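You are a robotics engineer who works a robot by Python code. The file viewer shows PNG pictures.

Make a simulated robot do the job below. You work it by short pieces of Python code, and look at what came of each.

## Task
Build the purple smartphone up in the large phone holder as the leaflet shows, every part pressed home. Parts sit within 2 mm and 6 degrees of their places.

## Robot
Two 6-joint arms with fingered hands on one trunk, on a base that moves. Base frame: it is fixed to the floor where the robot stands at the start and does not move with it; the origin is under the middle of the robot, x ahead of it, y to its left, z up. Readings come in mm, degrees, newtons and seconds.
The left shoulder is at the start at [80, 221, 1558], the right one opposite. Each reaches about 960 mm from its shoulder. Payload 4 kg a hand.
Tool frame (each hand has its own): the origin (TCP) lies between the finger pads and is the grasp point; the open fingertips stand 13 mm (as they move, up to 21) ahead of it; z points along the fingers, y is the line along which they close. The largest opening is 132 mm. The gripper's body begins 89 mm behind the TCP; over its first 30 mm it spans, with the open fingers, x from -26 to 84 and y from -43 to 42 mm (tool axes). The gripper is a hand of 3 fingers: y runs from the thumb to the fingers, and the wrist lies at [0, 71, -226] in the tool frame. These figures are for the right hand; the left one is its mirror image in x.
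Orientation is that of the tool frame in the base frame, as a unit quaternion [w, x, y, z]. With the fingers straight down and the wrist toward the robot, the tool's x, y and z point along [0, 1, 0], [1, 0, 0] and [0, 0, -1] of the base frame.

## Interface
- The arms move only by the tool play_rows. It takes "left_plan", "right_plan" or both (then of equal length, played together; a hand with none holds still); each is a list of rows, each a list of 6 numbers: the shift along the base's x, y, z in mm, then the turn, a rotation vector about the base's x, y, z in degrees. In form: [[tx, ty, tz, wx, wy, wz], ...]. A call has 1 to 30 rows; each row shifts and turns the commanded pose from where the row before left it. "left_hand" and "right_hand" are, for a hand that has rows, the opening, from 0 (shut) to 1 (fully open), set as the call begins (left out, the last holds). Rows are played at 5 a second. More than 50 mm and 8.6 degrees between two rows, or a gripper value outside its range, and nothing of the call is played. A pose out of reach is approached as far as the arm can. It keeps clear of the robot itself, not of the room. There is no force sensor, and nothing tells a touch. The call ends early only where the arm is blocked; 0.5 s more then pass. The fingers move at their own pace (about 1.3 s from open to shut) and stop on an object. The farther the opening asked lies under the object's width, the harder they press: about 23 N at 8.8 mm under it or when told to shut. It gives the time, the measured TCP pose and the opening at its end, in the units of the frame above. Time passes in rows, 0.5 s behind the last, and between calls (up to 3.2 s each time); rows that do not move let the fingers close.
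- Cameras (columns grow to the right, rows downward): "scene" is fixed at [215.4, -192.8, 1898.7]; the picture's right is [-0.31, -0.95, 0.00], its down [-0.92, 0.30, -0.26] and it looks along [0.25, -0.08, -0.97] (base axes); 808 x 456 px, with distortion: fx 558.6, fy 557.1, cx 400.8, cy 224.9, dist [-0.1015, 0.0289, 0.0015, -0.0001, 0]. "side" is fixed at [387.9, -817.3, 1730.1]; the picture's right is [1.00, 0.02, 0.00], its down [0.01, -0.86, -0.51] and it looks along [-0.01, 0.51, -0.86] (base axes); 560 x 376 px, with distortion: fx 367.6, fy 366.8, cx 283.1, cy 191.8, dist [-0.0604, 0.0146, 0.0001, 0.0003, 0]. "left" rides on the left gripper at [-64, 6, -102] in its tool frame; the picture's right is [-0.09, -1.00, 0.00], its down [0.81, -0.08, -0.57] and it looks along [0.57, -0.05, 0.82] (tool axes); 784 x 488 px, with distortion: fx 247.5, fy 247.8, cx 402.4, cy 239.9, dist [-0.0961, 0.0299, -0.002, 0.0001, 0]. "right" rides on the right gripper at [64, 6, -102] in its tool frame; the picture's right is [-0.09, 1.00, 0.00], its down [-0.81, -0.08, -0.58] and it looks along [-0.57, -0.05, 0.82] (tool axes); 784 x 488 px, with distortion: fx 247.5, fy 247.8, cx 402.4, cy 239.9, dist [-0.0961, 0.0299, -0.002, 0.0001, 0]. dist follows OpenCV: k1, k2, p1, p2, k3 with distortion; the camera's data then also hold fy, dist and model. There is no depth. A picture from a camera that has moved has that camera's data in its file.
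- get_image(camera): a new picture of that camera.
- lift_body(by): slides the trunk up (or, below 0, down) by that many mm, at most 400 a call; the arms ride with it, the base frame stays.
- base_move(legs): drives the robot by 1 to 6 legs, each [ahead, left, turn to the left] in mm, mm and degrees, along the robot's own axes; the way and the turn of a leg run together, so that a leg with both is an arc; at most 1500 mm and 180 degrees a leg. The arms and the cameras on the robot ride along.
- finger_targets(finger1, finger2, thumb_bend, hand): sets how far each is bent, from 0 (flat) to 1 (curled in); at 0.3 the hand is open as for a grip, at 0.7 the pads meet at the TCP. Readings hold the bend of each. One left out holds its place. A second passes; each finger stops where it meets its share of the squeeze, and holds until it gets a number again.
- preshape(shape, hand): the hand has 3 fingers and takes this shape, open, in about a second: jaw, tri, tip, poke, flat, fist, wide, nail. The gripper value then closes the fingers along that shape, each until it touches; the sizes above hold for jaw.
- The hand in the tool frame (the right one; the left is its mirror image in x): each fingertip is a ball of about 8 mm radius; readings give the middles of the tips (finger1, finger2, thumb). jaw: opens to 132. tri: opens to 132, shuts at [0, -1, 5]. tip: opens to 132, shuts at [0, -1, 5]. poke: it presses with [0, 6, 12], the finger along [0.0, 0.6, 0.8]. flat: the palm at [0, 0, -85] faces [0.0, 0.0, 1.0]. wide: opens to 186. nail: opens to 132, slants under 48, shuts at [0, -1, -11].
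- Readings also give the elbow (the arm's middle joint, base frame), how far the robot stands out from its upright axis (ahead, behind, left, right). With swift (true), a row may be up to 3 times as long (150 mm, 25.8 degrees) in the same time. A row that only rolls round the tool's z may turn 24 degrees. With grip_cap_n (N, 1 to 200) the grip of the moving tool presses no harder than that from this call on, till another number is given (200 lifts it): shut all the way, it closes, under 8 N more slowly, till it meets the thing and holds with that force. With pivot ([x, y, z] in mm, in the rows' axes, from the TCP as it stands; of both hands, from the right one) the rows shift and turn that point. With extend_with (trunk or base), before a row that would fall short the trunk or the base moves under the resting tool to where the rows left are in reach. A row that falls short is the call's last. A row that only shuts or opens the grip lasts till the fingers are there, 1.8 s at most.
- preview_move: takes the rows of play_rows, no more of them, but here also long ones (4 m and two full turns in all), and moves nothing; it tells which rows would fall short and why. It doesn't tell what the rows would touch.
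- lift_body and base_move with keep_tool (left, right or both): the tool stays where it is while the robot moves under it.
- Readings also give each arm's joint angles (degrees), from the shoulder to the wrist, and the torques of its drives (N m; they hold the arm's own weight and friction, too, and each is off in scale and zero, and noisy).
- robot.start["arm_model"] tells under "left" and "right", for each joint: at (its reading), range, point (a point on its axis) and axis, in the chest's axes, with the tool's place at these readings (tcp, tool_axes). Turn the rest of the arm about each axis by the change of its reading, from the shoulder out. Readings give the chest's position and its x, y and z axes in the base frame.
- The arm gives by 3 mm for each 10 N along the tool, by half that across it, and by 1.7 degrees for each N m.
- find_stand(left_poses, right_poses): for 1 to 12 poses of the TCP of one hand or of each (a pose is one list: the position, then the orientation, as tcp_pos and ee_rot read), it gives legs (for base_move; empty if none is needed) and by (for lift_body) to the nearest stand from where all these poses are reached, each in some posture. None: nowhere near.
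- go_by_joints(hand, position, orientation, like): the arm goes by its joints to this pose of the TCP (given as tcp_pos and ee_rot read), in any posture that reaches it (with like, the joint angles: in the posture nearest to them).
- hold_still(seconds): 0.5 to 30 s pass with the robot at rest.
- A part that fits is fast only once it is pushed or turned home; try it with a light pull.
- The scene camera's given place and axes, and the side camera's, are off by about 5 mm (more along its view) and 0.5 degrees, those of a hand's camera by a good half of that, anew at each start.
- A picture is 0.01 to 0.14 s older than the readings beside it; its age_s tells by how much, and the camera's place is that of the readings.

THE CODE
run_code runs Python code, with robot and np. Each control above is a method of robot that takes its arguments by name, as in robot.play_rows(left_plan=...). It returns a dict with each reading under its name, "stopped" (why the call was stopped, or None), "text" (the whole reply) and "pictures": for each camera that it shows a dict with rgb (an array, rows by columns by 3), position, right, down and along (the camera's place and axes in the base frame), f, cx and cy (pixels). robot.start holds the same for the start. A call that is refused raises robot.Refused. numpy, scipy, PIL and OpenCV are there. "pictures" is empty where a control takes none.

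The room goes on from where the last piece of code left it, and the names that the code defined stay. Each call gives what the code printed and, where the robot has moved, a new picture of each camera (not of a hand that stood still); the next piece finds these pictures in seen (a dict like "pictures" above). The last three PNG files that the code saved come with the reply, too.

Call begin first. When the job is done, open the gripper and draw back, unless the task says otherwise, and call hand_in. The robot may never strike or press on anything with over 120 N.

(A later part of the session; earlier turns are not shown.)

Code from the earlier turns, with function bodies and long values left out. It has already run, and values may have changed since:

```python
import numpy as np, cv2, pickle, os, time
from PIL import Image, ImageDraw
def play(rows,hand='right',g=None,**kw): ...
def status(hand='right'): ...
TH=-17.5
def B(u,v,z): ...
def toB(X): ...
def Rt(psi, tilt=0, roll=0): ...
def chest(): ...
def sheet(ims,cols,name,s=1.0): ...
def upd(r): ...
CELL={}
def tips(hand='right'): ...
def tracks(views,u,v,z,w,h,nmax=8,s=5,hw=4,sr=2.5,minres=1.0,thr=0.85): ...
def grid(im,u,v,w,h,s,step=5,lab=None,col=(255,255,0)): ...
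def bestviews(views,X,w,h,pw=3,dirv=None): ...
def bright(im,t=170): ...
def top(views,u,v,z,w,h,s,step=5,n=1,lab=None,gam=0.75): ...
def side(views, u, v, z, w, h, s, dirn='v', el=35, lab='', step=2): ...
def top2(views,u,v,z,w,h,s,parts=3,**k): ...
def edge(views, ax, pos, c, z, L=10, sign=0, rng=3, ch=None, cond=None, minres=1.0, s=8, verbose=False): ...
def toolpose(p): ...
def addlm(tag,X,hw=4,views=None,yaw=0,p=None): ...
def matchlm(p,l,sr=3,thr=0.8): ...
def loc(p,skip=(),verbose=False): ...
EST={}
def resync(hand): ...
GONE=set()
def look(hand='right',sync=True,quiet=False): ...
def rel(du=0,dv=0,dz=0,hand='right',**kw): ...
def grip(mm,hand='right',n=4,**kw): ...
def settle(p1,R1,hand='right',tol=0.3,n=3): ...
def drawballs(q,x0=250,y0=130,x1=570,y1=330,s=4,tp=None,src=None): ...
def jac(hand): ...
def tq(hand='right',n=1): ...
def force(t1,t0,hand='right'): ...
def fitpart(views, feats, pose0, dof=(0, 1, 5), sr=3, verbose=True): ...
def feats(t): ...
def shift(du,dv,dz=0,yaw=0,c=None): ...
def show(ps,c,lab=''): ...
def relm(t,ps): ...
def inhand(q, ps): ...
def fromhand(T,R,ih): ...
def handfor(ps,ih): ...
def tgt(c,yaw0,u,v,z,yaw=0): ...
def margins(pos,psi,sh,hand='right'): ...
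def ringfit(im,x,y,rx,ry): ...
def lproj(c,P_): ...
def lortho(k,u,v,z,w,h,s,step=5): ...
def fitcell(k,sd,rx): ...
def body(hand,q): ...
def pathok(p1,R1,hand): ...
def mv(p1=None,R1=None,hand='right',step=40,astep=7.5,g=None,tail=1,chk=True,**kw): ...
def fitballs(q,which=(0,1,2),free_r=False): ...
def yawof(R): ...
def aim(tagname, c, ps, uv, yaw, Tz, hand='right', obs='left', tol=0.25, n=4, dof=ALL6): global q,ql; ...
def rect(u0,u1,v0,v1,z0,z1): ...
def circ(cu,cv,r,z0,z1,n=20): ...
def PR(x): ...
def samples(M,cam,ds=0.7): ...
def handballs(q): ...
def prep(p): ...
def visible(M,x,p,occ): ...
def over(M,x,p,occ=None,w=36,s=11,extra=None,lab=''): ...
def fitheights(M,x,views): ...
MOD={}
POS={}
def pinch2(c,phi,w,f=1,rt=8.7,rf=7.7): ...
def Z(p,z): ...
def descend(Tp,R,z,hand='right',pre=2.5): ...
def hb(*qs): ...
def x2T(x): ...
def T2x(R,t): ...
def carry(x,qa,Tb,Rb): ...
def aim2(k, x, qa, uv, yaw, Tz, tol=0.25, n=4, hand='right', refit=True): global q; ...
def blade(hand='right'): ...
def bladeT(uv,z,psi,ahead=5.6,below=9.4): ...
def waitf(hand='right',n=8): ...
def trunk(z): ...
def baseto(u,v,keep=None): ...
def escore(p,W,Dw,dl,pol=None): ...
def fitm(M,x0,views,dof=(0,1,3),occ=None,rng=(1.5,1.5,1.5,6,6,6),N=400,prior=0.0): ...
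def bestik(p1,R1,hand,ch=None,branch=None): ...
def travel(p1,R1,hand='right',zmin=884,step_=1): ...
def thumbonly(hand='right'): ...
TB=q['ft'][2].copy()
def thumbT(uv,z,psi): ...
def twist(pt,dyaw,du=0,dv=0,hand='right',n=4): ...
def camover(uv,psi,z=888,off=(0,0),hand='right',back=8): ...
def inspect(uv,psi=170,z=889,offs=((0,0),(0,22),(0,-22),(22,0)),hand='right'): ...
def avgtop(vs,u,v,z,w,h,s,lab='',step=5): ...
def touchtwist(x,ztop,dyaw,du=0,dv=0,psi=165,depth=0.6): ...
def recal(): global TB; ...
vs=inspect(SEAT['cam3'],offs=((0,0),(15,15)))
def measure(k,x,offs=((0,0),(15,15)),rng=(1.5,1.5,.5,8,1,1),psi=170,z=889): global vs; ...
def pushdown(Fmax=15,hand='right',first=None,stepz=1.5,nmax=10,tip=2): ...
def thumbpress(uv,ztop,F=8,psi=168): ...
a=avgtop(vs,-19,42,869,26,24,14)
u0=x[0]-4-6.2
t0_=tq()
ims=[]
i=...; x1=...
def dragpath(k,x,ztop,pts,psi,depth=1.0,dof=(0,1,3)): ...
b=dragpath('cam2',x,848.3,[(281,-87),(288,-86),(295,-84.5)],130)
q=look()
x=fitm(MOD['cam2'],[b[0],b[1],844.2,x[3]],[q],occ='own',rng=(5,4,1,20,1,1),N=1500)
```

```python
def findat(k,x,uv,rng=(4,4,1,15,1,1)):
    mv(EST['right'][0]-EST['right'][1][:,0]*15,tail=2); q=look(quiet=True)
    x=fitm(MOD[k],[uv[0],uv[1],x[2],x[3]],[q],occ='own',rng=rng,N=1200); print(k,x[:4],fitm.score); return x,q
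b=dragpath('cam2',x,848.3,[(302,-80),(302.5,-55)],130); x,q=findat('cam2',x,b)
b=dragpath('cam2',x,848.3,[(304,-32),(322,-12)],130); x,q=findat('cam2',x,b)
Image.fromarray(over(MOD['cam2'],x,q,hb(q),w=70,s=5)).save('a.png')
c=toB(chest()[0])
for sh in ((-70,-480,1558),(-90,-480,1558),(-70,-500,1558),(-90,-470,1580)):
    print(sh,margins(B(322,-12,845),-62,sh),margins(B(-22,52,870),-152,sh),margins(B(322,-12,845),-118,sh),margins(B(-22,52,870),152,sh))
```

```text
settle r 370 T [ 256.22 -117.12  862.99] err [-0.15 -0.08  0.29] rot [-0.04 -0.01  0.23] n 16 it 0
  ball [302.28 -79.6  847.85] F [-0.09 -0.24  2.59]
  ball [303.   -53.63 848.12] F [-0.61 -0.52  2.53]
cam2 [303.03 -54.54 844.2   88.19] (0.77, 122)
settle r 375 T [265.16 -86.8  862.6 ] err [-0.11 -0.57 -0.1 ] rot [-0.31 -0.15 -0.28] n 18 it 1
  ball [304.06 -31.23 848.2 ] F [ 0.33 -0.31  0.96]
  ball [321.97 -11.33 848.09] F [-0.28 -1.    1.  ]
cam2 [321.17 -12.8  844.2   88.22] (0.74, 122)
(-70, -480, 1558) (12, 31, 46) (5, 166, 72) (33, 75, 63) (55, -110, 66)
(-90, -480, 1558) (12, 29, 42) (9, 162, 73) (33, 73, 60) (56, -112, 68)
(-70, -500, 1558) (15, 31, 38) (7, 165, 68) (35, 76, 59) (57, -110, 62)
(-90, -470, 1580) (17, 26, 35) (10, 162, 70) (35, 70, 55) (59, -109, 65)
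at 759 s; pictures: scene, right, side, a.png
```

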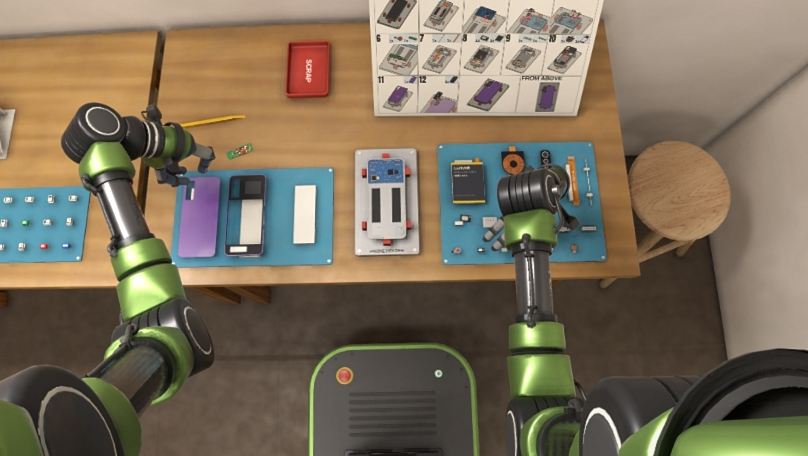

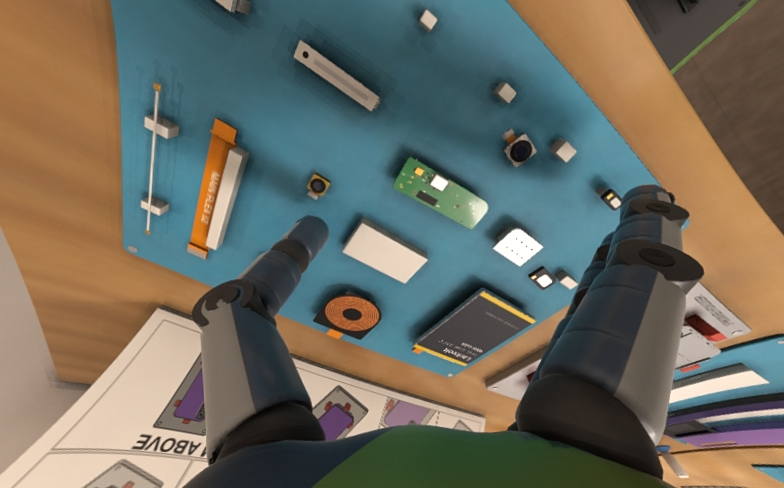

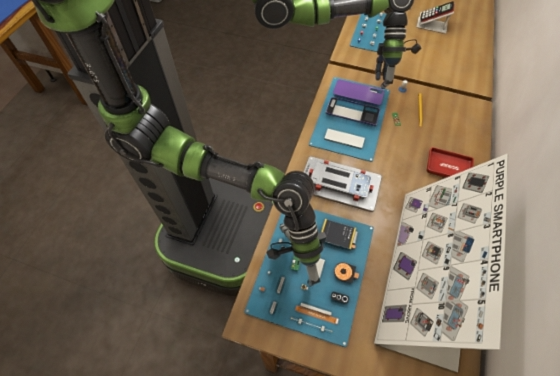

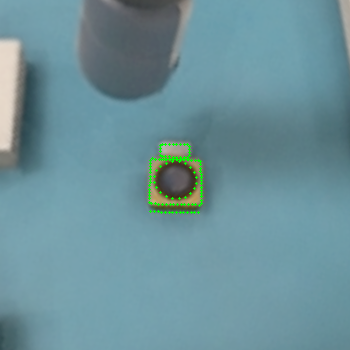

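```python
import types
names=[n for n,v in globals().items() if isinstance(v,types.FunctionType)]
for n in names:
    f=globals()[n]
    c=f.__code__
    a=c.co_varnames[:c.co_argcount]
    d=f.__defaults__ or ()
    s=[]
    for i,k in enumerate(a):
        j=i-(len(a)-len(d))
        s.append(k if j<0 else f"{k}={str(d[j])[:14]}")
    print(n+'('+','.join(s)+(',**kw' if c.co_flags&8 else '')+')',end='; ')
print()
print(x, GONE)
```

```text
crop(p,x0,y0,x1,y1,s,name=None); KD(p); RC(p); rays(p,uv); proj(p,X); onz(p,uv,z); tri(obs); q2R(q); R2q(R); blob(p,uv,r=4); least_squares(,**kw); fk(hand,q); ik(hand,pos,R,chest,head=0,q0=None); Rdown(yaw); upd(r); pose(hand=right); mkrows(p0,R0,p1,R1,step=40,astep=7.5,n=None); play(rows,hand=right,g=None,**kw); move(p1,R1=None,hand=right,step=40,astep=7.5,g=None,tail=0,**kw); snap(cam=right); status(hand=right); setB(th,o); B(u,v,z); toB(X); Rt(psi,tilt=0,roll=0); chest(); check(way,hand=right,verbose=True,ch=None,start=None); sheet(ims,cols,name,s=1.0); fingermask(p); finddot(p,X,rad=14,dia=6.5); ortho(p,c,w,h,s,e1=None,e2=None,interp=2); dotobs(p,X,rad=8,holder=False); corr(p,he=None,d=None); BA(views,obs,names,he0,sp=1.0,sr=0.15,pix=0.3); lplane(t); masked(p); hp(im); LP(a,b,n=0); Rleaf(a); fkw(hand,q); jrows(hand,qs); planeview(p,c,w,h,s,e1,e2); mosaic(views,c,w,h,s,e1,e2,pw=8,keep=7,align=True); norm8(im,top=245); bp(im,s); subpix(R); setplane(lp); feats(t); ab(x,y); f(x,y); rel_pose(ang,dist=70); body(hand,q); clear_env(bd); clear_arms(qL,qR); jcheck(hand,q0,q1,qo); sideview(lbl); ft(hand=right,**kw); tgt(c,yaw0,u,v,z,yaw=0); tips(hand=right); ontool(p,uv,x); sweep(views,u,v,w,h,zs,s=4,minres=0.9,show=False); go(way,hand=right,tail=2,snapit=True,minm=1,**kw); polymask(pts); _fm(p); sparseBA(views,dv,obs,X0,fixed,hefree=('left',),pix=0.25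,prior=None); tracks(views,u,v,z,w,h,nmax=8,s=5,hw=4,sr=2.5,minres=1.0,thr=0.85); grid(im,u,v,w,h,s,step=5,lab=None,col=(255, 255, 0)); bestviews(views,X,w,h,pw=3,dirv=None); bright(im,t=170); top(views,u,v,z,w,h,s,step=5,n=1,lab=None,gam=0.75); side(views,u,v,z,w,h,s,dirn=v,el=35,lab=,step=2); top2(views,u,v,z,w,h,s,parts=3,**kw); edge(views,ax,pos,c,z,L=10,sign=0,rng=3,ch=None,cond=None,minres=1.0,s=8,verbose=False); toolpose(p); addlm(tag,X,hw=4,views=None,yaw=0,p=None); matchlm(p,l,sr=3,thr=0.8); loc(p,skip=(),verbose=False); resync(hand); look(hand=right,sync=True,quiet=False); mv(p1=None,R1=None,hand=right,step=40,astep=7.5,g=None,tail=1,chk=True,**kw); rel(du=0,dv=0,dz=0,hand=right,**kw); grip(mm,hand=right,n=4,**kw); settle(p1,R1,hand=right,tol=0.3,n=3); drawballs(q,x0=250,y0=130,x1=570,y1=330,s=4,tp=None,src=None); jac(hand); tq(hand=right,n=1); force(t1,t0,hand=right); fitpart(views,feats,pose0,dof=(0, 1, 5),sr=3,verbose=True); shift(du,dv,dz=0,yaw=0,c=None); show(ps,c,lab=); relm(t,ps); inhand(q,ps); fromhand(T,R,ih); handfor(ps,ih); margins(pos,psi,sh,hand=right); ringfit(im,x,y,rx,ry); lproj(c,P_); lortho(k,u,v,z,w,h,s,step=5); fitcell(k,sd,rx); pathok(p1,R1,hand); baseto(u,v,keep=None); map_coordinates(input,coordinates,output=None,order=3,mode=constant,cval=0.0,prefilter=True); fitballs(q,which=(0, 1, 2),free_r=False); yawof(R); aim(tagname,c,ps,uv,yaw,Tz,hand=right,obs=left,tol=0.25,n=4,dof=(0, 1, 2, 3, 4); pushdown(Fmax=15,hand=right,first=None,stepz=1.5,nmax=10,tip=2); minimize(fun,x0,args=(),method=None,jac=None,hess=None,hessp=None,bounds=None,constraints=(),tol=None,callback=None,options=None); rect(u0,u1,v0,v1,z0,z1); circ(cu,cv,r,z0,z1,n=20); PR(x); samples(M,cam,ds=0.7); handballs(q); prep(p); visible(M,x,p,occ); escore(p,W,Dw,dl,pol=None); fitm(M,x0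,views,dof=(0, 1, 3),occ=None,rng=(1.5, 1.5, 1.5,N=400,prior=0.0); over(M,x,p,occ=None,w=36,s=11,extra=None,lab=); fitheights(M,x,views); pinch2(c,phi,w,f=1,rt=8.7,rf=7.7); Z(p,z); descend(Tp,R,z,hand=right,pre=2.5); hb(); x2T(x); T2x(R,t); carry(x,qa,Tb,Rb); aim2(k,x,qa,uv,yaw,Tz,tol=0.25,n=4,hand=right,refit=True); blade(hand=right); bladeT(uv,z,psi,ahead=5.6,below=9.4); waitf(hand=right,n=8); trunk(z); bestik(p1,R1,hand,ch=None,branch=None); travel(p1,R1,hand=right,zmin=884,step_=1); thumbonly(hand=right); thumbT(uv,z,psi); twist(pt,dyaw,du=0,dv=0,hand=right,n=4); camover(uv,psi,z=888,off=(0, 0),hand=right,back=8); inspect(uv,psi=170,z=889,offs=((0, 0), (0, 2,hand=right); avgtop(vs,u,v,z,w,h,s,lab=,step=5); touchtwist(x,ztop,dyaw,du=0,dv=0,psi=165,depth=0.6); thumbpress(uv,ztop,F=8,psi=168); recal(); measure(k,x,offs=((0, 0), (15, ,rng=(1.5, 1.5, 0.5,psi=170,z=889); dragpath(k,x,ztop,pts,psi,depth=1.0,dof=(0, 1, 3)); findat(k,x,uv,rng=(4, 4, 1, 15, ); 
[321.17 -12.8  844.2   88.22   0.     0.  ] {'cam3', 'cam2'}
at 759 s; pictures: none, as the robot has not moved
```

```python
import importlib
insp=importlib.import_module('inspect')
status('right'); status('left')
for k in ['cam1','cam2','cam3','fcam','ear','vib']:
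    print(k,POS[k], {a:(type(b).__name__) for a,b in MOD[k].items()} if isinstance(MOD[k],dict) else type(MOD[k]))
print(pinch2(np.array([321.17,-12.8]),0,10,1), pinch2(np.array([321.17,-12.8]),0,10,2), pinch2(np.array([321.17,-12.8]),180,10,1),pinch2(np.array([321.17,-12.8]),90,10,1))
from PIL import Image
ims=[Image.fromarray(np.asarray(CELL[k])) if not isinstance(CELL[k],Image.Image) else CELL[k] for k in (3,4,5,6)]
print([i.size for i in ims])
W=sum(i.size[0] for i in ims[:2]);H=ims[0].size[1]*2
o=Image.new('RGB',(W,H))
for j,i in enumerate(ims): o.paste(i,((j%2)*ims[0].size[0],(j//2)*ims[0].size[1]))
o.save('cells.png')
```

```text
right pos [433.7, -509.6, 875.4] q [0.001, -0.203, 0.979, -0.002] gap 139.1 J [1.8, -8.4, 0.0, 96.2, -32.8, -62.5, -122.9]
left pos [686.9, 78.4, 929.4] q [0.0, -0.027, 1.0, 0.0] gap 19.4 J [25.0, 12.6, 0.0, 81.4, 40.1, -96.3, 88.5]
cam1 [242.99 -90.96 844.2   -9.95   0.     0.  ] <class 'list'>
cam2 [275.93 -88.24 844.2   88.74   0.     0.  ] <class 'list'>
cam3 [ 314.83 -104.74  851.9     0.03    0.      0.  ] <class 'list'>
fcam [ 359.58 -104.78  851.9    -0.09    0.      0.  ] <class 'list'>
ear [ 179.81 -104.63  851.9    -0.07    0.      0.  ] <class 'list'>
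vib [ 135.01 -104.7   851.9     0.29    0.      0.  ] <class 'list'>
(array([ 434.  , -563.65,    0.  ]), np.float64(-27.035691789412294), np.float64(5.9151015307185055)) (array([ 437.27, -552.85,    0.  ]), np.float64(27.035691789412294), np.float64(5.9151015307185055)) (array([ 442.34, -554.39,    0.  ]), np.float64(152.96430821058772), np.float64(5.9151015307185055)) (array([ 442.8 , -563.19,    0.  ]), np.float64(62.9643082105877), np.float64(5.9151015307185055))
[(860, 920), (860, 920), (860, 920), (860, 920)]
at 759 s; pictures: cells.png
```

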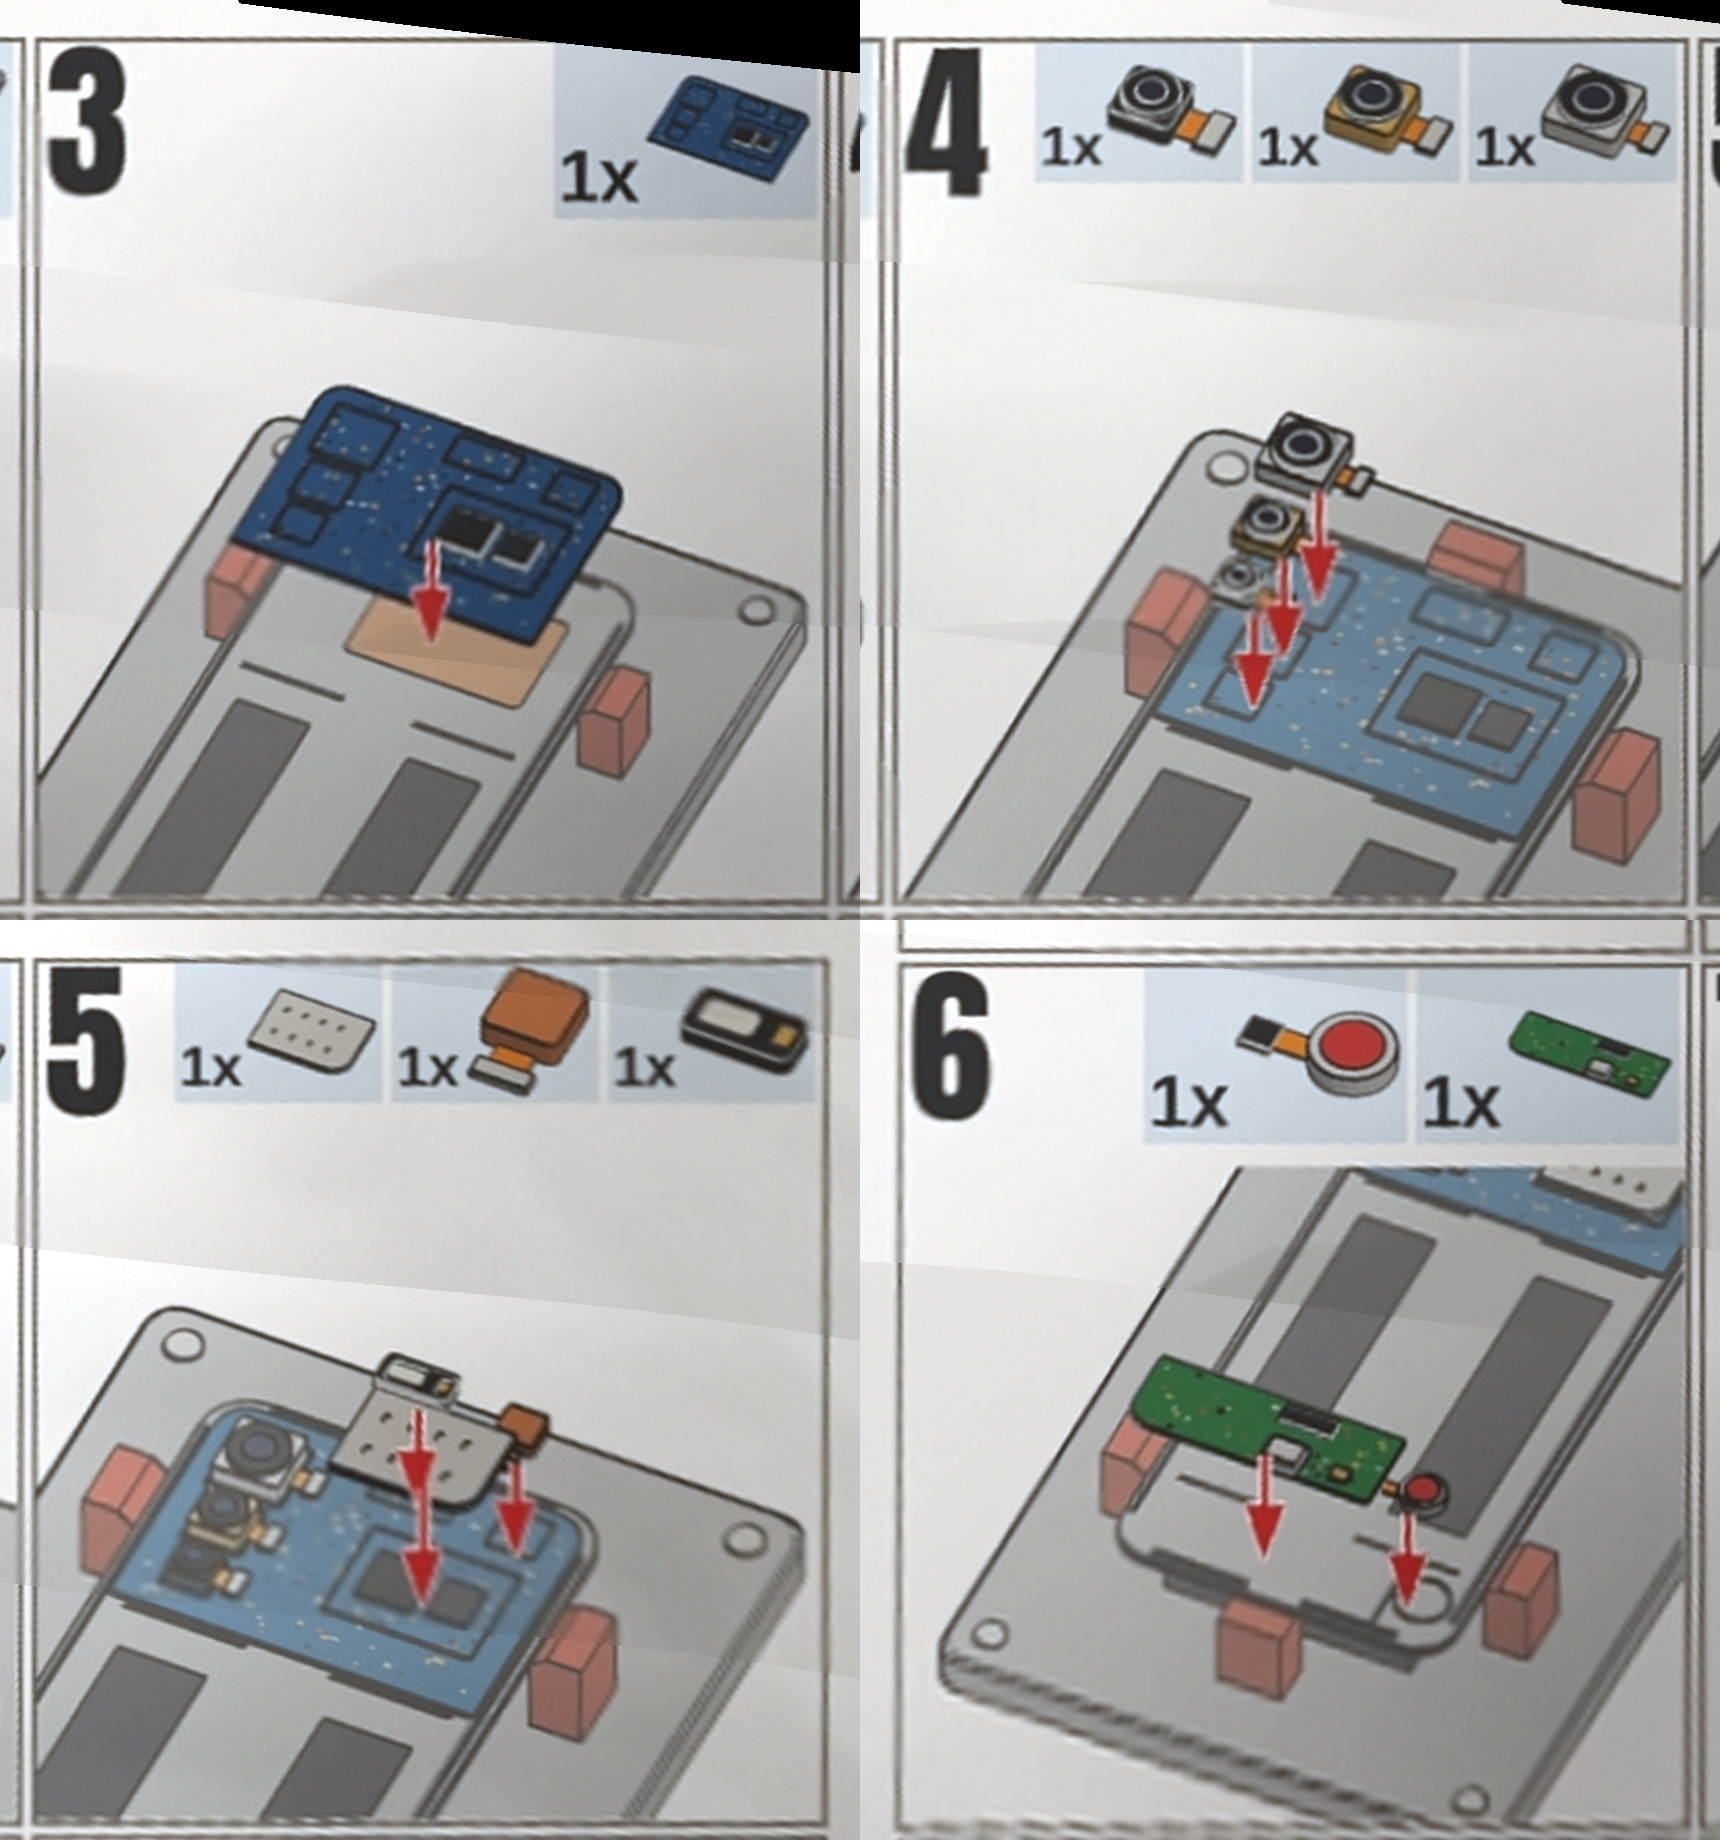

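```python
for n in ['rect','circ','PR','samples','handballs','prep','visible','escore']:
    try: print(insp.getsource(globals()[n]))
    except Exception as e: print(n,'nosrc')
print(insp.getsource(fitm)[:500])
for k in MOD:
    print(k,[(np.round(m['P'].min(0),1).tolist(),np.round(m['P'].max(0),1).tolist(),m.get('z0'),m.get('z1'),'pol' in m) for m in MOD[k]])
```

```text
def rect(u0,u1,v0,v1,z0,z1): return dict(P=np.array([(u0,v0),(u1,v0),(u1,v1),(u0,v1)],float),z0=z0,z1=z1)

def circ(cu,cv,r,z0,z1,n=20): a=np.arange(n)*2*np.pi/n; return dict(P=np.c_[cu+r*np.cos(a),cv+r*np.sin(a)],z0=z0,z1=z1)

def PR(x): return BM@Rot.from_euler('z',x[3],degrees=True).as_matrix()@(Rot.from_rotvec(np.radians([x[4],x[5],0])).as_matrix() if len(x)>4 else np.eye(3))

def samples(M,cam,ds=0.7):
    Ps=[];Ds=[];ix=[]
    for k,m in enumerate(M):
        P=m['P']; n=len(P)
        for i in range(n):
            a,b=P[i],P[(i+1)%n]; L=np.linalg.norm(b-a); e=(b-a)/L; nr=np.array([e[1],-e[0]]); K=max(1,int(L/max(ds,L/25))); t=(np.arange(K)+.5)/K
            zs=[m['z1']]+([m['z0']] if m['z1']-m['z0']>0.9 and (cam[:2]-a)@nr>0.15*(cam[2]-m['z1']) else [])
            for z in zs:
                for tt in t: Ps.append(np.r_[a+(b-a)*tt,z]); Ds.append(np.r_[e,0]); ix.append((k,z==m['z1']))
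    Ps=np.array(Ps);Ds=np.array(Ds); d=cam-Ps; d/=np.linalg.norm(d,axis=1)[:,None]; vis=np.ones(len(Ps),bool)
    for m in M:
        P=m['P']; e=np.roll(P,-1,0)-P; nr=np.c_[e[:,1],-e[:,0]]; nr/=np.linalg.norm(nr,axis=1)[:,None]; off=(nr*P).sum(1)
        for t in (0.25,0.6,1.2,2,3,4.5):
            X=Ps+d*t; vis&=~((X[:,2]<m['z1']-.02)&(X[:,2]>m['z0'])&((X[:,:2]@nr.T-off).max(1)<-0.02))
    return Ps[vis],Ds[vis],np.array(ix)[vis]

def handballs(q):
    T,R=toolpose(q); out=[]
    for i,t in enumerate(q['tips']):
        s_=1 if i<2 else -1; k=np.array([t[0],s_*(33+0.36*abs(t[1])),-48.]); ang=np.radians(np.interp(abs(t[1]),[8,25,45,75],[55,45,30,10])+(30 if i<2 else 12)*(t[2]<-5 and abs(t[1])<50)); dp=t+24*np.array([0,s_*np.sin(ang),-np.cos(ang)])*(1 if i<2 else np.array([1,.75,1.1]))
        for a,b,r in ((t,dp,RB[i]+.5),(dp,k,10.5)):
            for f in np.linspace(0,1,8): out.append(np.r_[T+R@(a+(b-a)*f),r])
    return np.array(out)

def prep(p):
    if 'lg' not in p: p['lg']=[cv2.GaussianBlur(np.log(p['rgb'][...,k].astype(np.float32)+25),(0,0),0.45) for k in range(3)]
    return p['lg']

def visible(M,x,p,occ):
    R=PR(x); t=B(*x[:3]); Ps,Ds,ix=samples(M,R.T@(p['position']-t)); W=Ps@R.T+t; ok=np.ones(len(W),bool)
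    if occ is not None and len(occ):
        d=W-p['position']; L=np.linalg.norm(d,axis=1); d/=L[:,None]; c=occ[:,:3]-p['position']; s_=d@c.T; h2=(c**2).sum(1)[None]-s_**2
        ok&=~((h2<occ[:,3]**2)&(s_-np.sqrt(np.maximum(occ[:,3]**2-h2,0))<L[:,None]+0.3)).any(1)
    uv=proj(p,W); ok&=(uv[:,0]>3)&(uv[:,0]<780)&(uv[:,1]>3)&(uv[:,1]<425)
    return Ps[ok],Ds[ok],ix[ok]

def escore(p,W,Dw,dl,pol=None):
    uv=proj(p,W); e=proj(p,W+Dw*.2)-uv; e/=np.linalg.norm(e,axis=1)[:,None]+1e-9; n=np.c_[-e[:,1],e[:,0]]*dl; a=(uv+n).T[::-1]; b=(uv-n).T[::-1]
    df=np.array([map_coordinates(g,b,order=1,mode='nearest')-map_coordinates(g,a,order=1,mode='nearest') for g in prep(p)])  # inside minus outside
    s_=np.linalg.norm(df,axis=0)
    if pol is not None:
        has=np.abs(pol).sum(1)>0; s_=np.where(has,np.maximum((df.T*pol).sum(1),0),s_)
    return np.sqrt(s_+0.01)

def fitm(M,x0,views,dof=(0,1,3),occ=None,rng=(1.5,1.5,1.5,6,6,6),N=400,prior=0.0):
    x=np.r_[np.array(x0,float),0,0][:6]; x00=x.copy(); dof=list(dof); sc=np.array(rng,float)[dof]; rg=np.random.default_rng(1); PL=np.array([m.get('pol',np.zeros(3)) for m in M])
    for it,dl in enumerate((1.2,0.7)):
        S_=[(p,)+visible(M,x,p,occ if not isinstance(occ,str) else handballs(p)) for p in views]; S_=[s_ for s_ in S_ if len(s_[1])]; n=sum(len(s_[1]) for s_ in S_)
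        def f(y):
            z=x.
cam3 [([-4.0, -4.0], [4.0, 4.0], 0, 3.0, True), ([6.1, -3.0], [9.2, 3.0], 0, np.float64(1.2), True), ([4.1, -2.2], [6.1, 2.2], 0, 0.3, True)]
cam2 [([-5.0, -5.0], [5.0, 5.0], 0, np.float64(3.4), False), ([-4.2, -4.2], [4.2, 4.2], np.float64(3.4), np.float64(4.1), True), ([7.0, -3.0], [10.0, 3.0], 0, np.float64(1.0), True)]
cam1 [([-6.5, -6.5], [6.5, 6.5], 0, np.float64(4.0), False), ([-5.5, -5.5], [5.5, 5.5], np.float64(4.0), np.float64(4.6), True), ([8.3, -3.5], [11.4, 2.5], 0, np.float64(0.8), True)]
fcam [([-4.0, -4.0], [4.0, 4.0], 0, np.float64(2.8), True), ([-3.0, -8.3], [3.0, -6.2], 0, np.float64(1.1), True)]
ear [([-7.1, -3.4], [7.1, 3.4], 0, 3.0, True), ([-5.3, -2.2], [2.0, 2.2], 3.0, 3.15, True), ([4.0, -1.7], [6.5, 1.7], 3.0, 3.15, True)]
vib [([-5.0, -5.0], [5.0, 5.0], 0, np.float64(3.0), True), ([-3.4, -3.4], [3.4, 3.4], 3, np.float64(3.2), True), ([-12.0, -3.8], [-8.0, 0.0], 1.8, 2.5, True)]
at 759 s; pictures: none, as the robot has not moved
```

```python
print('chest',toB(chest()[0]))
def marg(uvz,psi,sh,hand='right',branch=None):
    b=bestik(B(*uvz),Rt(psi),hand,ch=(B(*sh),TH),branch=branch)
    return None if b is None else (round(b[1]),int(b[0][6]),int(b[0][3]))
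for sh in [(-90,-480,1558),(-10,-480,1528),(-10,-480,1558),(60,-480,1558),(110,-480,1558),(200,-480,1558)]:
    print(sh)
    print('  pick',{ps:marg((321,-13,845),ps,sh) for ps in (-118,-62,62,118)})
    print('  place',{ps:marg((-22,52,880),ps,sh) for ps in (152,-152,-28,28)})
```

```text
chest [  -8.19 -480.98 1527.9 ]
(-90, -480, 1558)
  pick {-118: (33, 73, 60), -62: (12, 29, 42), 62: (31, -71, 59), 118: (50, -121, 73)}
  place {152: (55, -114, 71), -152: (8, 163, 76), -28: (13, 39, 40), 28: (9, -8, 29)}
(-10, -480, 1528)
  pick {-118: (33, 86, 77), -62: (5, 41, 64), 62: (19, -67, 71), 118: (53, -114, 84)}
  place {152: (47, -108, 68), -152: (-6, 178, 76), -28: (13, 47, 41), 28: (10, 0, 20)}
(-10, -480, 1558)
  pick {-118: (37, 82, 70), -62: (11, 38, 55), 62: (24, -64, 63), 118: (58, -110, 77)}
  place {152: (52, -104, 61), -152: (-6, 178, 69), -28: (22, 42, 25), 28: None}
(60, -480, 1558)
  pick {-118: (42, 90, 75), -62: (13, 46, 61), 62: (18, -56, 64), 118: (51, -100, 77)}
  place {152: (46, -95, 47), -152: (2, -170, 60), -28: None, 28: None}
(110, -480, 1558)
  pick {-118: (47, 96, 77), -62: (16, 52, 63), 62: (15, -51, 63), 118: (46, -94, 76)}
  place {152: (28, -86, 30), -152: (10, -161, 51), -28: None, 28: None}
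(200, -480, 1558)
  pick {-118: (56, 108, 77), -62: (22, 62, 64), 62: (11, -40, 57), 118: (38, -84, 71)}
  place {152: None, -152: None, -28: None, 28: None}
at 759 s; pictures: none, as the robot has not moved
```

```python
x=np.array(x,float); x2=x.copy()
rel(dz=12,step=12)
upd(robot.preshape(shape='nail',hand='right')); tips()
Tp,psi,gap=pinch2(x[:2],x[3],10,1); print(toB(Tp),psi,gap)
grip(gap+8,n=7,grip_cap_n=10); tips()
mv(Z(Tp,885),Rt(psi),step=20,tail=2); q=look()
mv(Z(Tp,858),Rt(psi),step=8,tail=2); q=look()
x=fitm(MOD['cam2'],x,[q],occ='own'); print(x,fitm.score)
print(fitballs(q),q['fsc'])
sheet([drawballs(q,tp=q['ft']),over(MOD['cam2'],x,q,handballs(q),w=70)],2,'a.png')
```

```text
nail 131.9 [[12.0, 75.0, 5.3], [-11.9, 73.9, 7.2], [-0.2, -75.1, 3.3]] [0.29, 0.27, 0.25]
[323.99  -7.24   0.  ] 61.179544797280656 5.9151015307185055
nail 13.7 [[12.0, 15.3, -9.9], [-12.1, 15.0, -11.0], [0.1, -16.2, -12.3]] [0.71, 0.71, 0.52]
look r 379 T [324.66  -7.73 885.75] dev [ 0.67 -0.49  0.75] rot [-0.15 -0.07 -0.08] n 13 sz 0.08
look r 380 T [324.46  -6.7  858.25] dev [0.47 0.54 0.25] rot [ 0.26 -0.06  0.  ] n 10 sz 0.09
[321.26 -12.79 844.2   88.24   0.     0.  ] (0.69, 140)
[[ 12.   14.8 -11.2]
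 [-12.   15.3 -11. ]
 [  0.  -15.5 -13.3]] [(0.69, 7.7), (0.54, 7.7), (0.41, 8.7)]
at 768 s; pictures: scene, right, side
```

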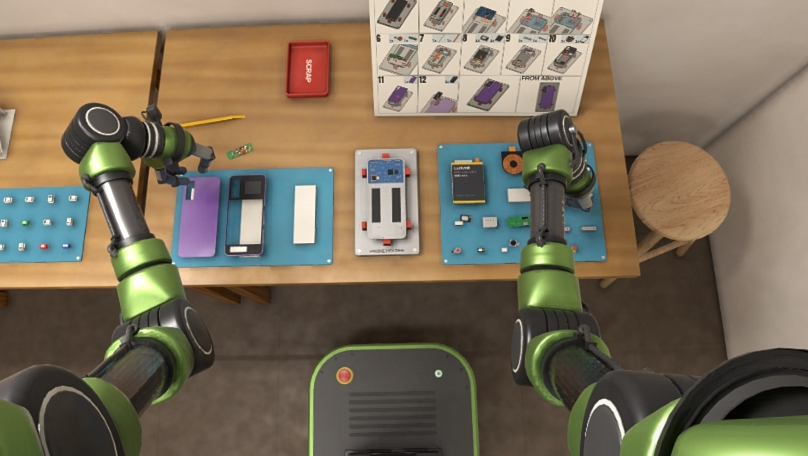

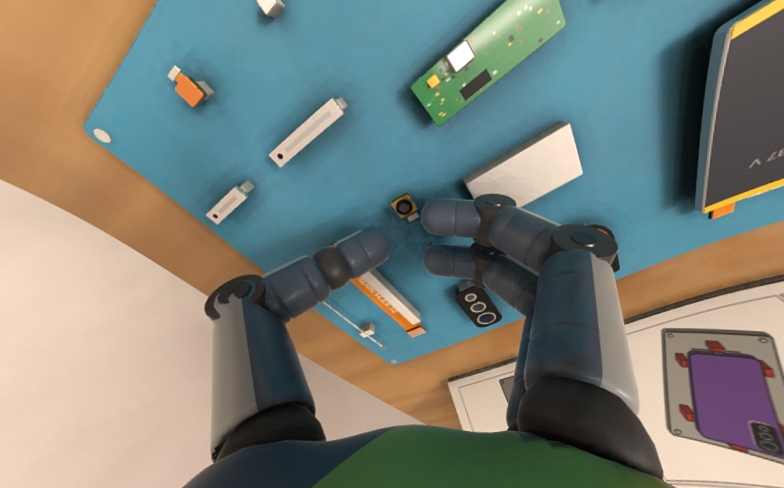

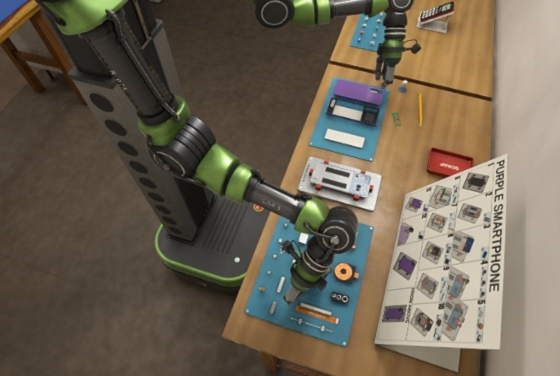

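View /a.png

```text
The path /a.png does not exist. Please provide a valid path.
```

```python
import os; print(os.getcwd())
sheet([drawballs(q,tp=q['ft']),over(MOD['cam2'],x,q,handballs(q),w=70)],2,'b.png')
```

```text
/workdir/runs/start0
at 768 s; pictures: none, as the robot has not moved
```

```python
fs=sorted([(os.path.getmtime(f),f) for f in os.listdir('.') if f.endswith('.png')])[-6:]; print(fs)
sheet([drawballs(q,tp=q['ft']),over(MOD['cam2'],x,q,handballs(q),w=70)],2,'n001.png')
print(sheet, sheet.__code__.co_filename)
```

```text
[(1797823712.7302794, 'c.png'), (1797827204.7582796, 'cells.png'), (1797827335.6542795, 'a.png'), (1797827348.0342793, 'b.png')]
<function sheet at 0x7f2cd43bfd80> code11
at 768 s; pictures: none, as the robot has not moved
```

```python
sheet([drawballs(q,tp=q['ft'],s=3),over(MOD['cam2'],x,q,handballs(q),w=60,s=10)],2,'a.png')
```

```text
at 768 s; pictures: a.png
```

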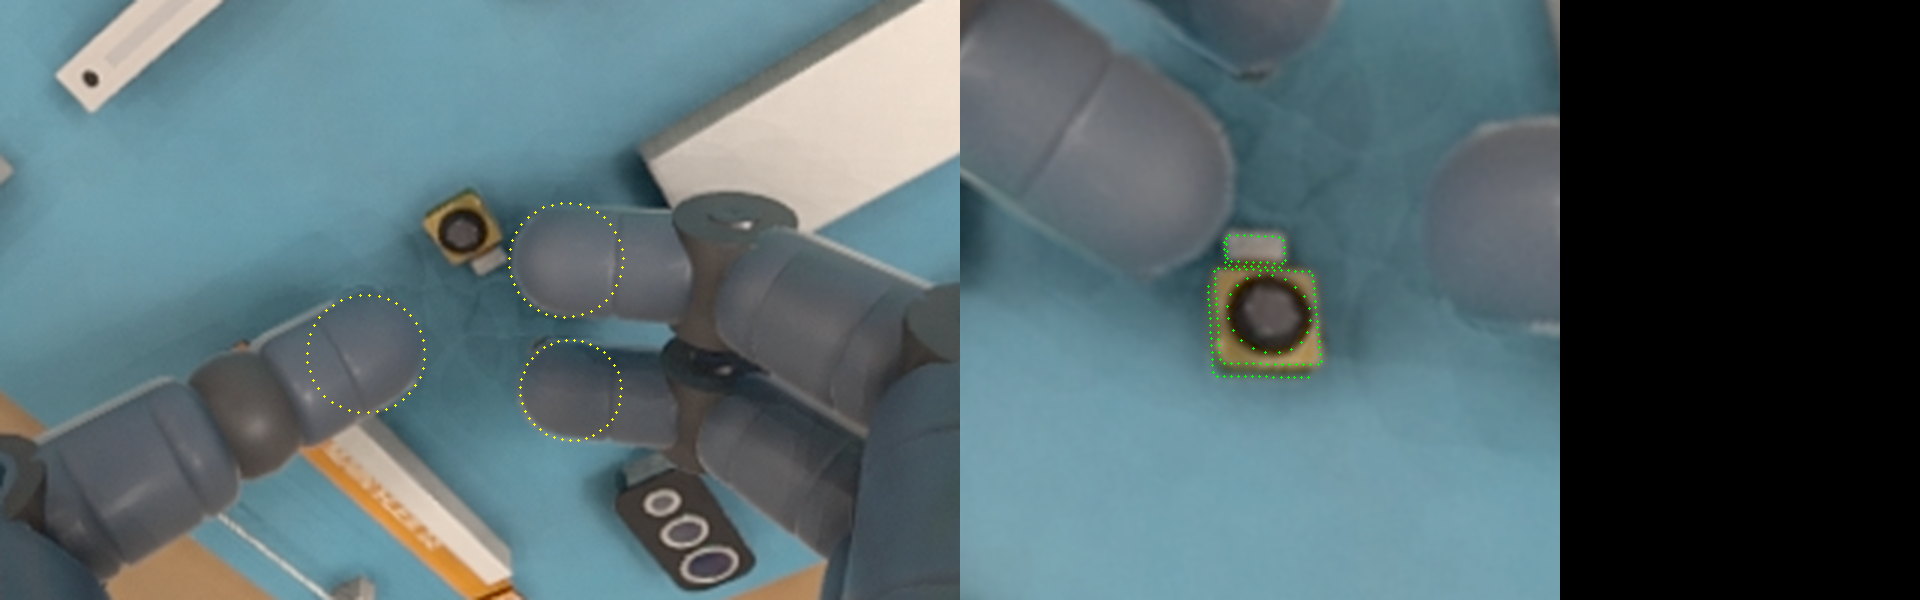

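```python
def sheet(ims,cols,name,s=1.0):
    ims=[im if isinstance(im,Image.Image) else Image.fromarray(np.asarray(im).astype(np.uint8)) for im in ims]
    w=max(i.width for i in ims);h=max(i.height for i in ims); rows=(len(ims)+cols-1)//cols
    out=Image.new('RGB',(w*cols,h*rows))
    for i,im in enumerate(ims): out.paste(im,((i%cols)*w,(i//cols)*h))
    s=min(s,1950/max(out.size))
    if s!=1: out=out.resize((int(out.width*s),int(out.height*s)),Image.LANCZOS)
    out.save(name)
Tp,psi,gap=pinch2(x[:2],x[3],10,1); R=Rt(psi)
mv(Z(Tp,850),R,step=4,tail=2); q=look()
q=descend(Tp,R,843.2,pre=3); qa=q
t0=tq(); mv(Z(Tp,842.2),R,step=1,tail=2); q=look(sync=False); print(force(tq(),t0)); tips()
x=fitm(MOD['cam2'],x,[q],occ='own'); print(x,fitm.score)
print(fitballs(q),q['fsc'],q['fw'])
sheet([drawballs(q,tp=q['ft'],s=3),over(MOD['cam2'],x,q,handballs(q),w=60,s=10)],2,'a.png')
```

```text
look r 381 T [323.98  -7.51 849.3 ] dev [-0.1  -0.27 -0.7 ] rot [ 0.27 -0.06 -0.01] n 10 sz 0.07
look r 383 T [323.41  -6.93 843.95] dev [-0.67  0.3   0.75] rot [-0.25 -0.02 -0.02] n 9 sz 0.08
  F [-0.09  0.54  1.42]
look r 384 T [323.95  -7.08 843.9 ] dev [-0.12  0.15  1.7 ] rot [-0.26  0.13  0.01] n 9 sz 0.08
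[ 0.09 -0.08  1.55]
nail 14.3 [[11.9, 15.1, -10.7], [-12.1, 15.0, -11.0], [0.1, -16.2, -12.3]] [0.71, 0.71, 0.52]
[321.16 -12.84 844.2   88.52   0.     0.  ] (0.7, 140)
[[ 12.    14.5  -12.35]
 [-12.    15.    -9.15]
 [  0.   -15.8  -13.8 ]] [(0.94, 7.7), (0.62, 7.7), (0.44, 8.7)] [[305.5  -10.56 856.31]
 [316.61  10.7  852.99]
 [337.83 -14.63 857.71]]
at 772 s; pictures: scene, right, side, a.png
```

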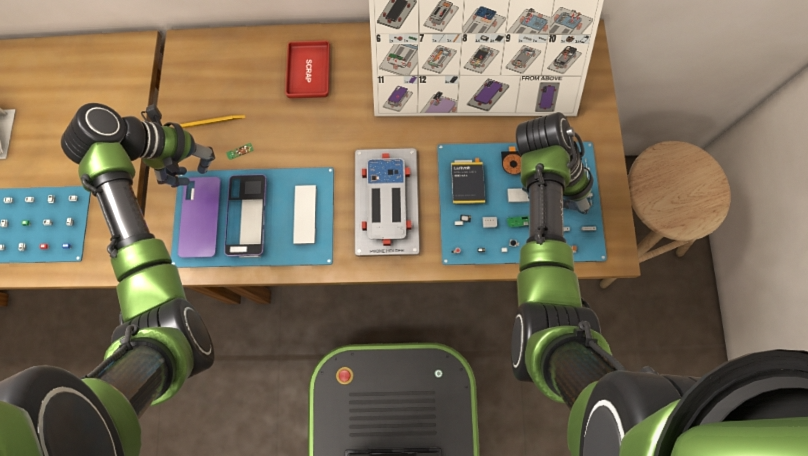

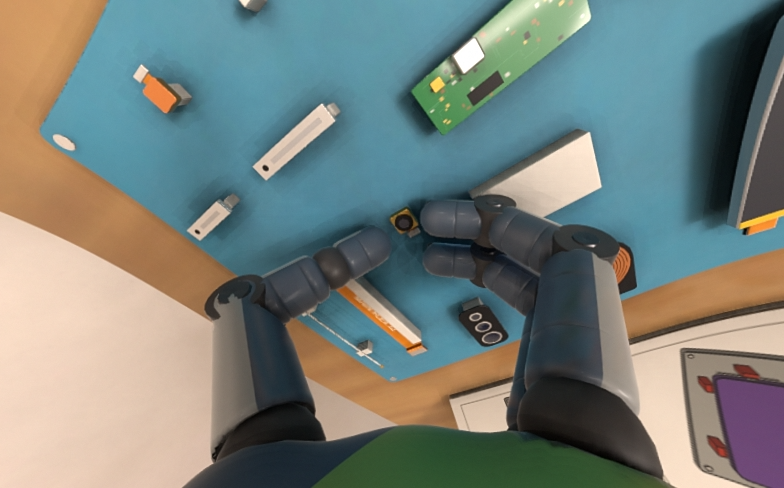

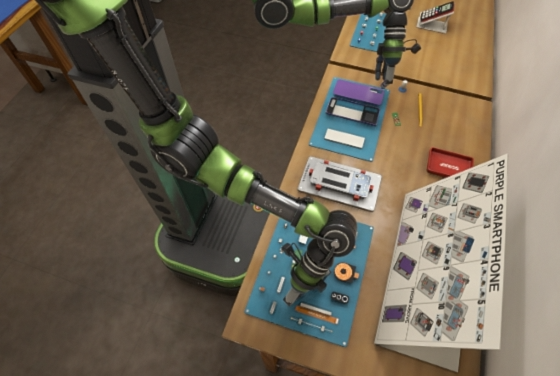

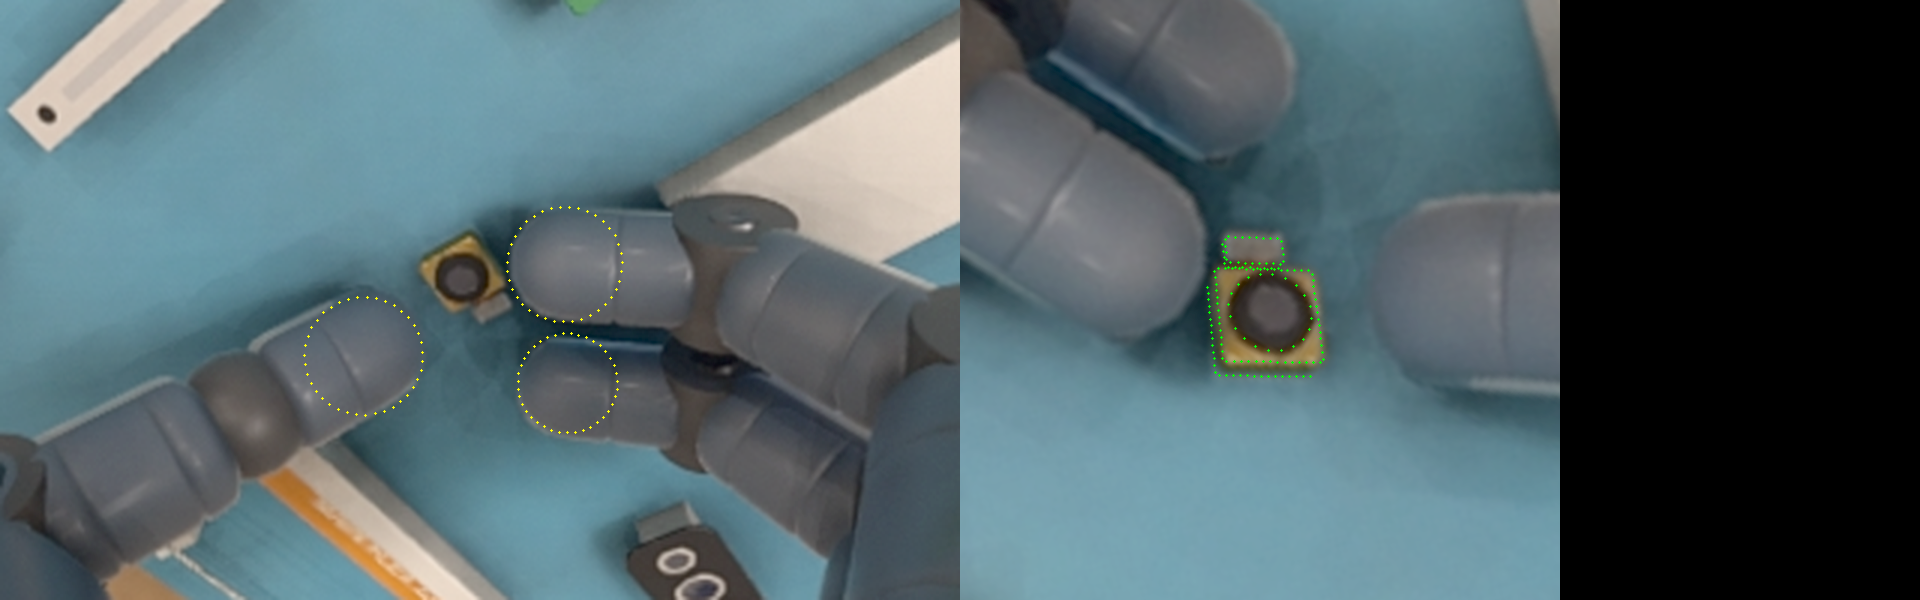

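```python
grip(0,n=8,grip_cap_n=4); waitf()
q=look(sync=False); qg=q
xg=fitm(MOD['cam2'],x,[q],occ='own',rng=(2,2,1,20,6,6)); print(xg,fitm.score)
sheet([drawballs(q,s=3),over(MOD['cam2'],xg,q,handballs(q),w=60,s=10)],2,'a.png')
```

```text
nail 0.1 [[11.5, 9.8, -10.5], [-12.3, 5.1, -11.8], [0.4, -6.4, -11.7]] [0.73, 0.76, 0.6]
look r 385 T [323.18  -6.43 844.55] dev [-0.9   0.8   2.35] rot [-0.15  0.34 -0.03] n 10 sz 0.08
[320.66 -10.58 844.2   69.81   0.     0.  ] (0.73, 48)
at 775 s; pictures: scene, right, side, a.png
```

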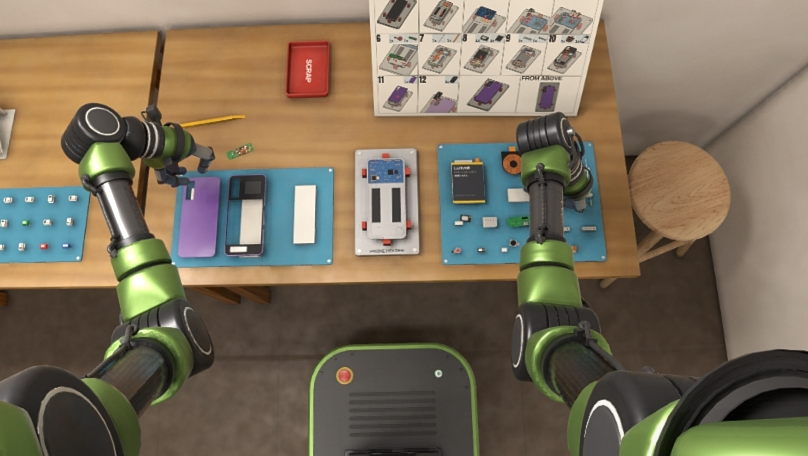

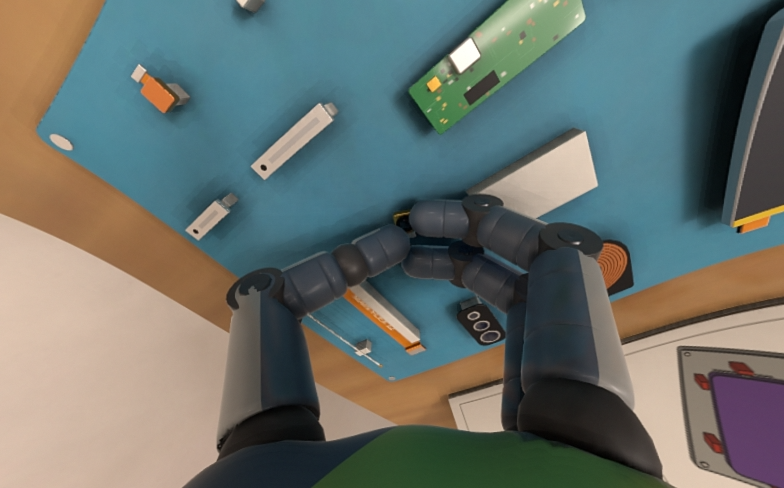

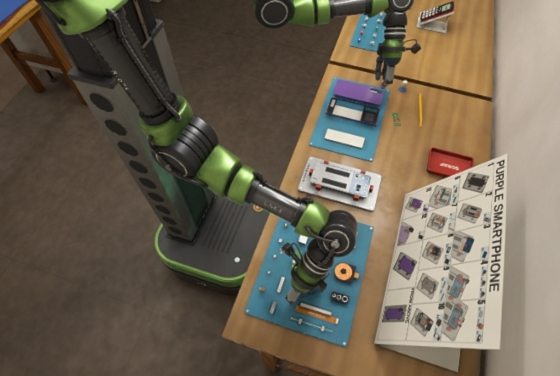

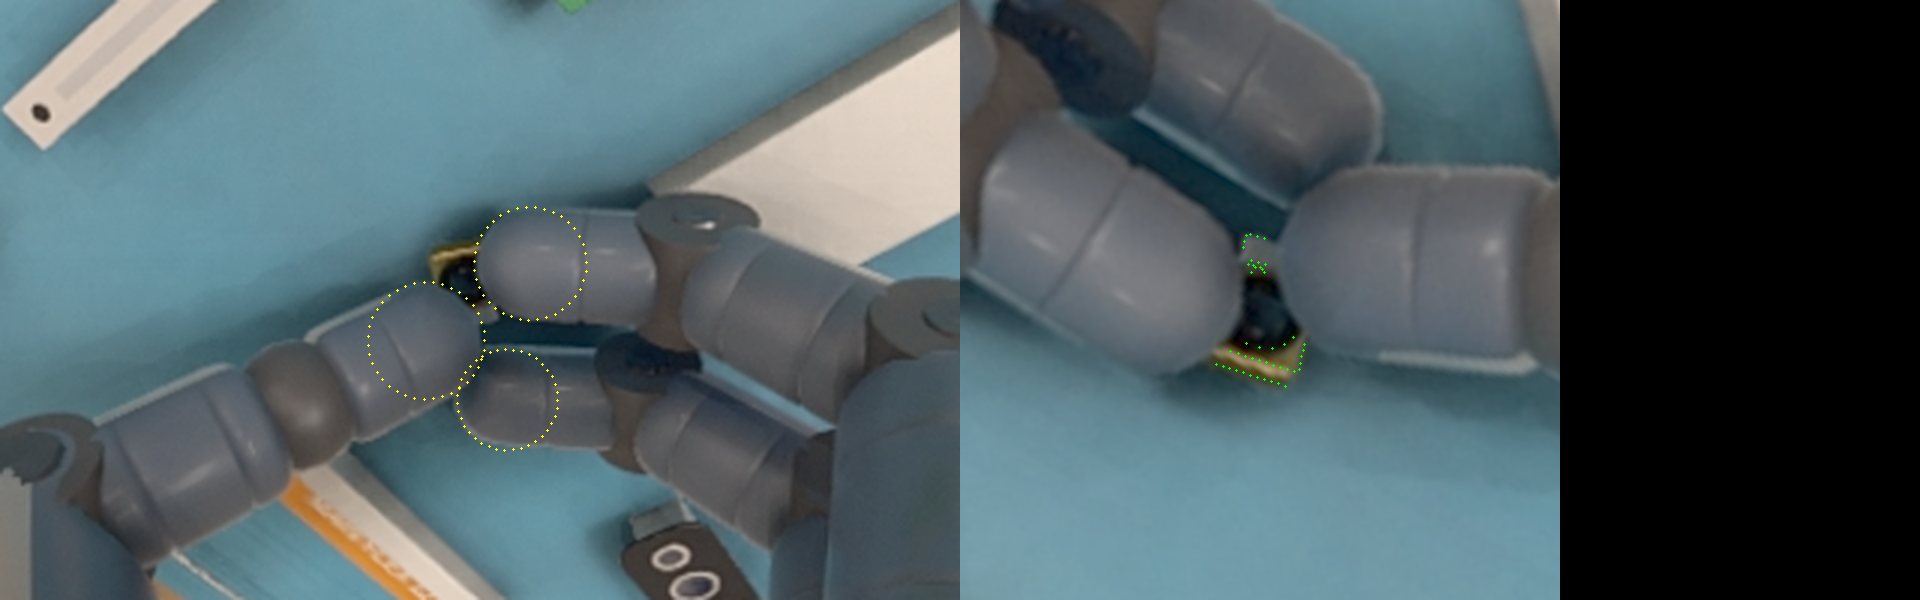

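```python
rel(dz=5,step=2,tail=1); rel(dz=8,step=4,tail=2); q=look(); tips()
xe=carry(xg,qg,q['T'],q['R']); print(xe)
xh=fitm(MOD['cam2'],xe,[q],occ='own',rng=(1.5,1.5,1,10,6,6)); print(xh,fitm.score)
sheet([drawballs(q,s=3),over(MOD['cam2'],xh,q,handballs(q),w=60,s=10)],2,'a.png')
```

```text
look r 386 T [323.14  -6.73 855.39] dev [-0.94  0.5   0.19] rot [-0.21  0.15 -0.01] n 9 sz 0.09
nail 0.1 [[11.5, 9.8, -10.5], [-12.3, 5.1, -11.8], [0.4, -6.4, -11.7]] [0.73, 0.76, 0.6]
[320.62 -10.88 855.04  69.83  -0.2   -0.01]
[320.51 -11.19 855.04  69.51  -0.2   -0.01] (0.72, 50)
at 777 s; pictures: scene, right, side, a.png
```

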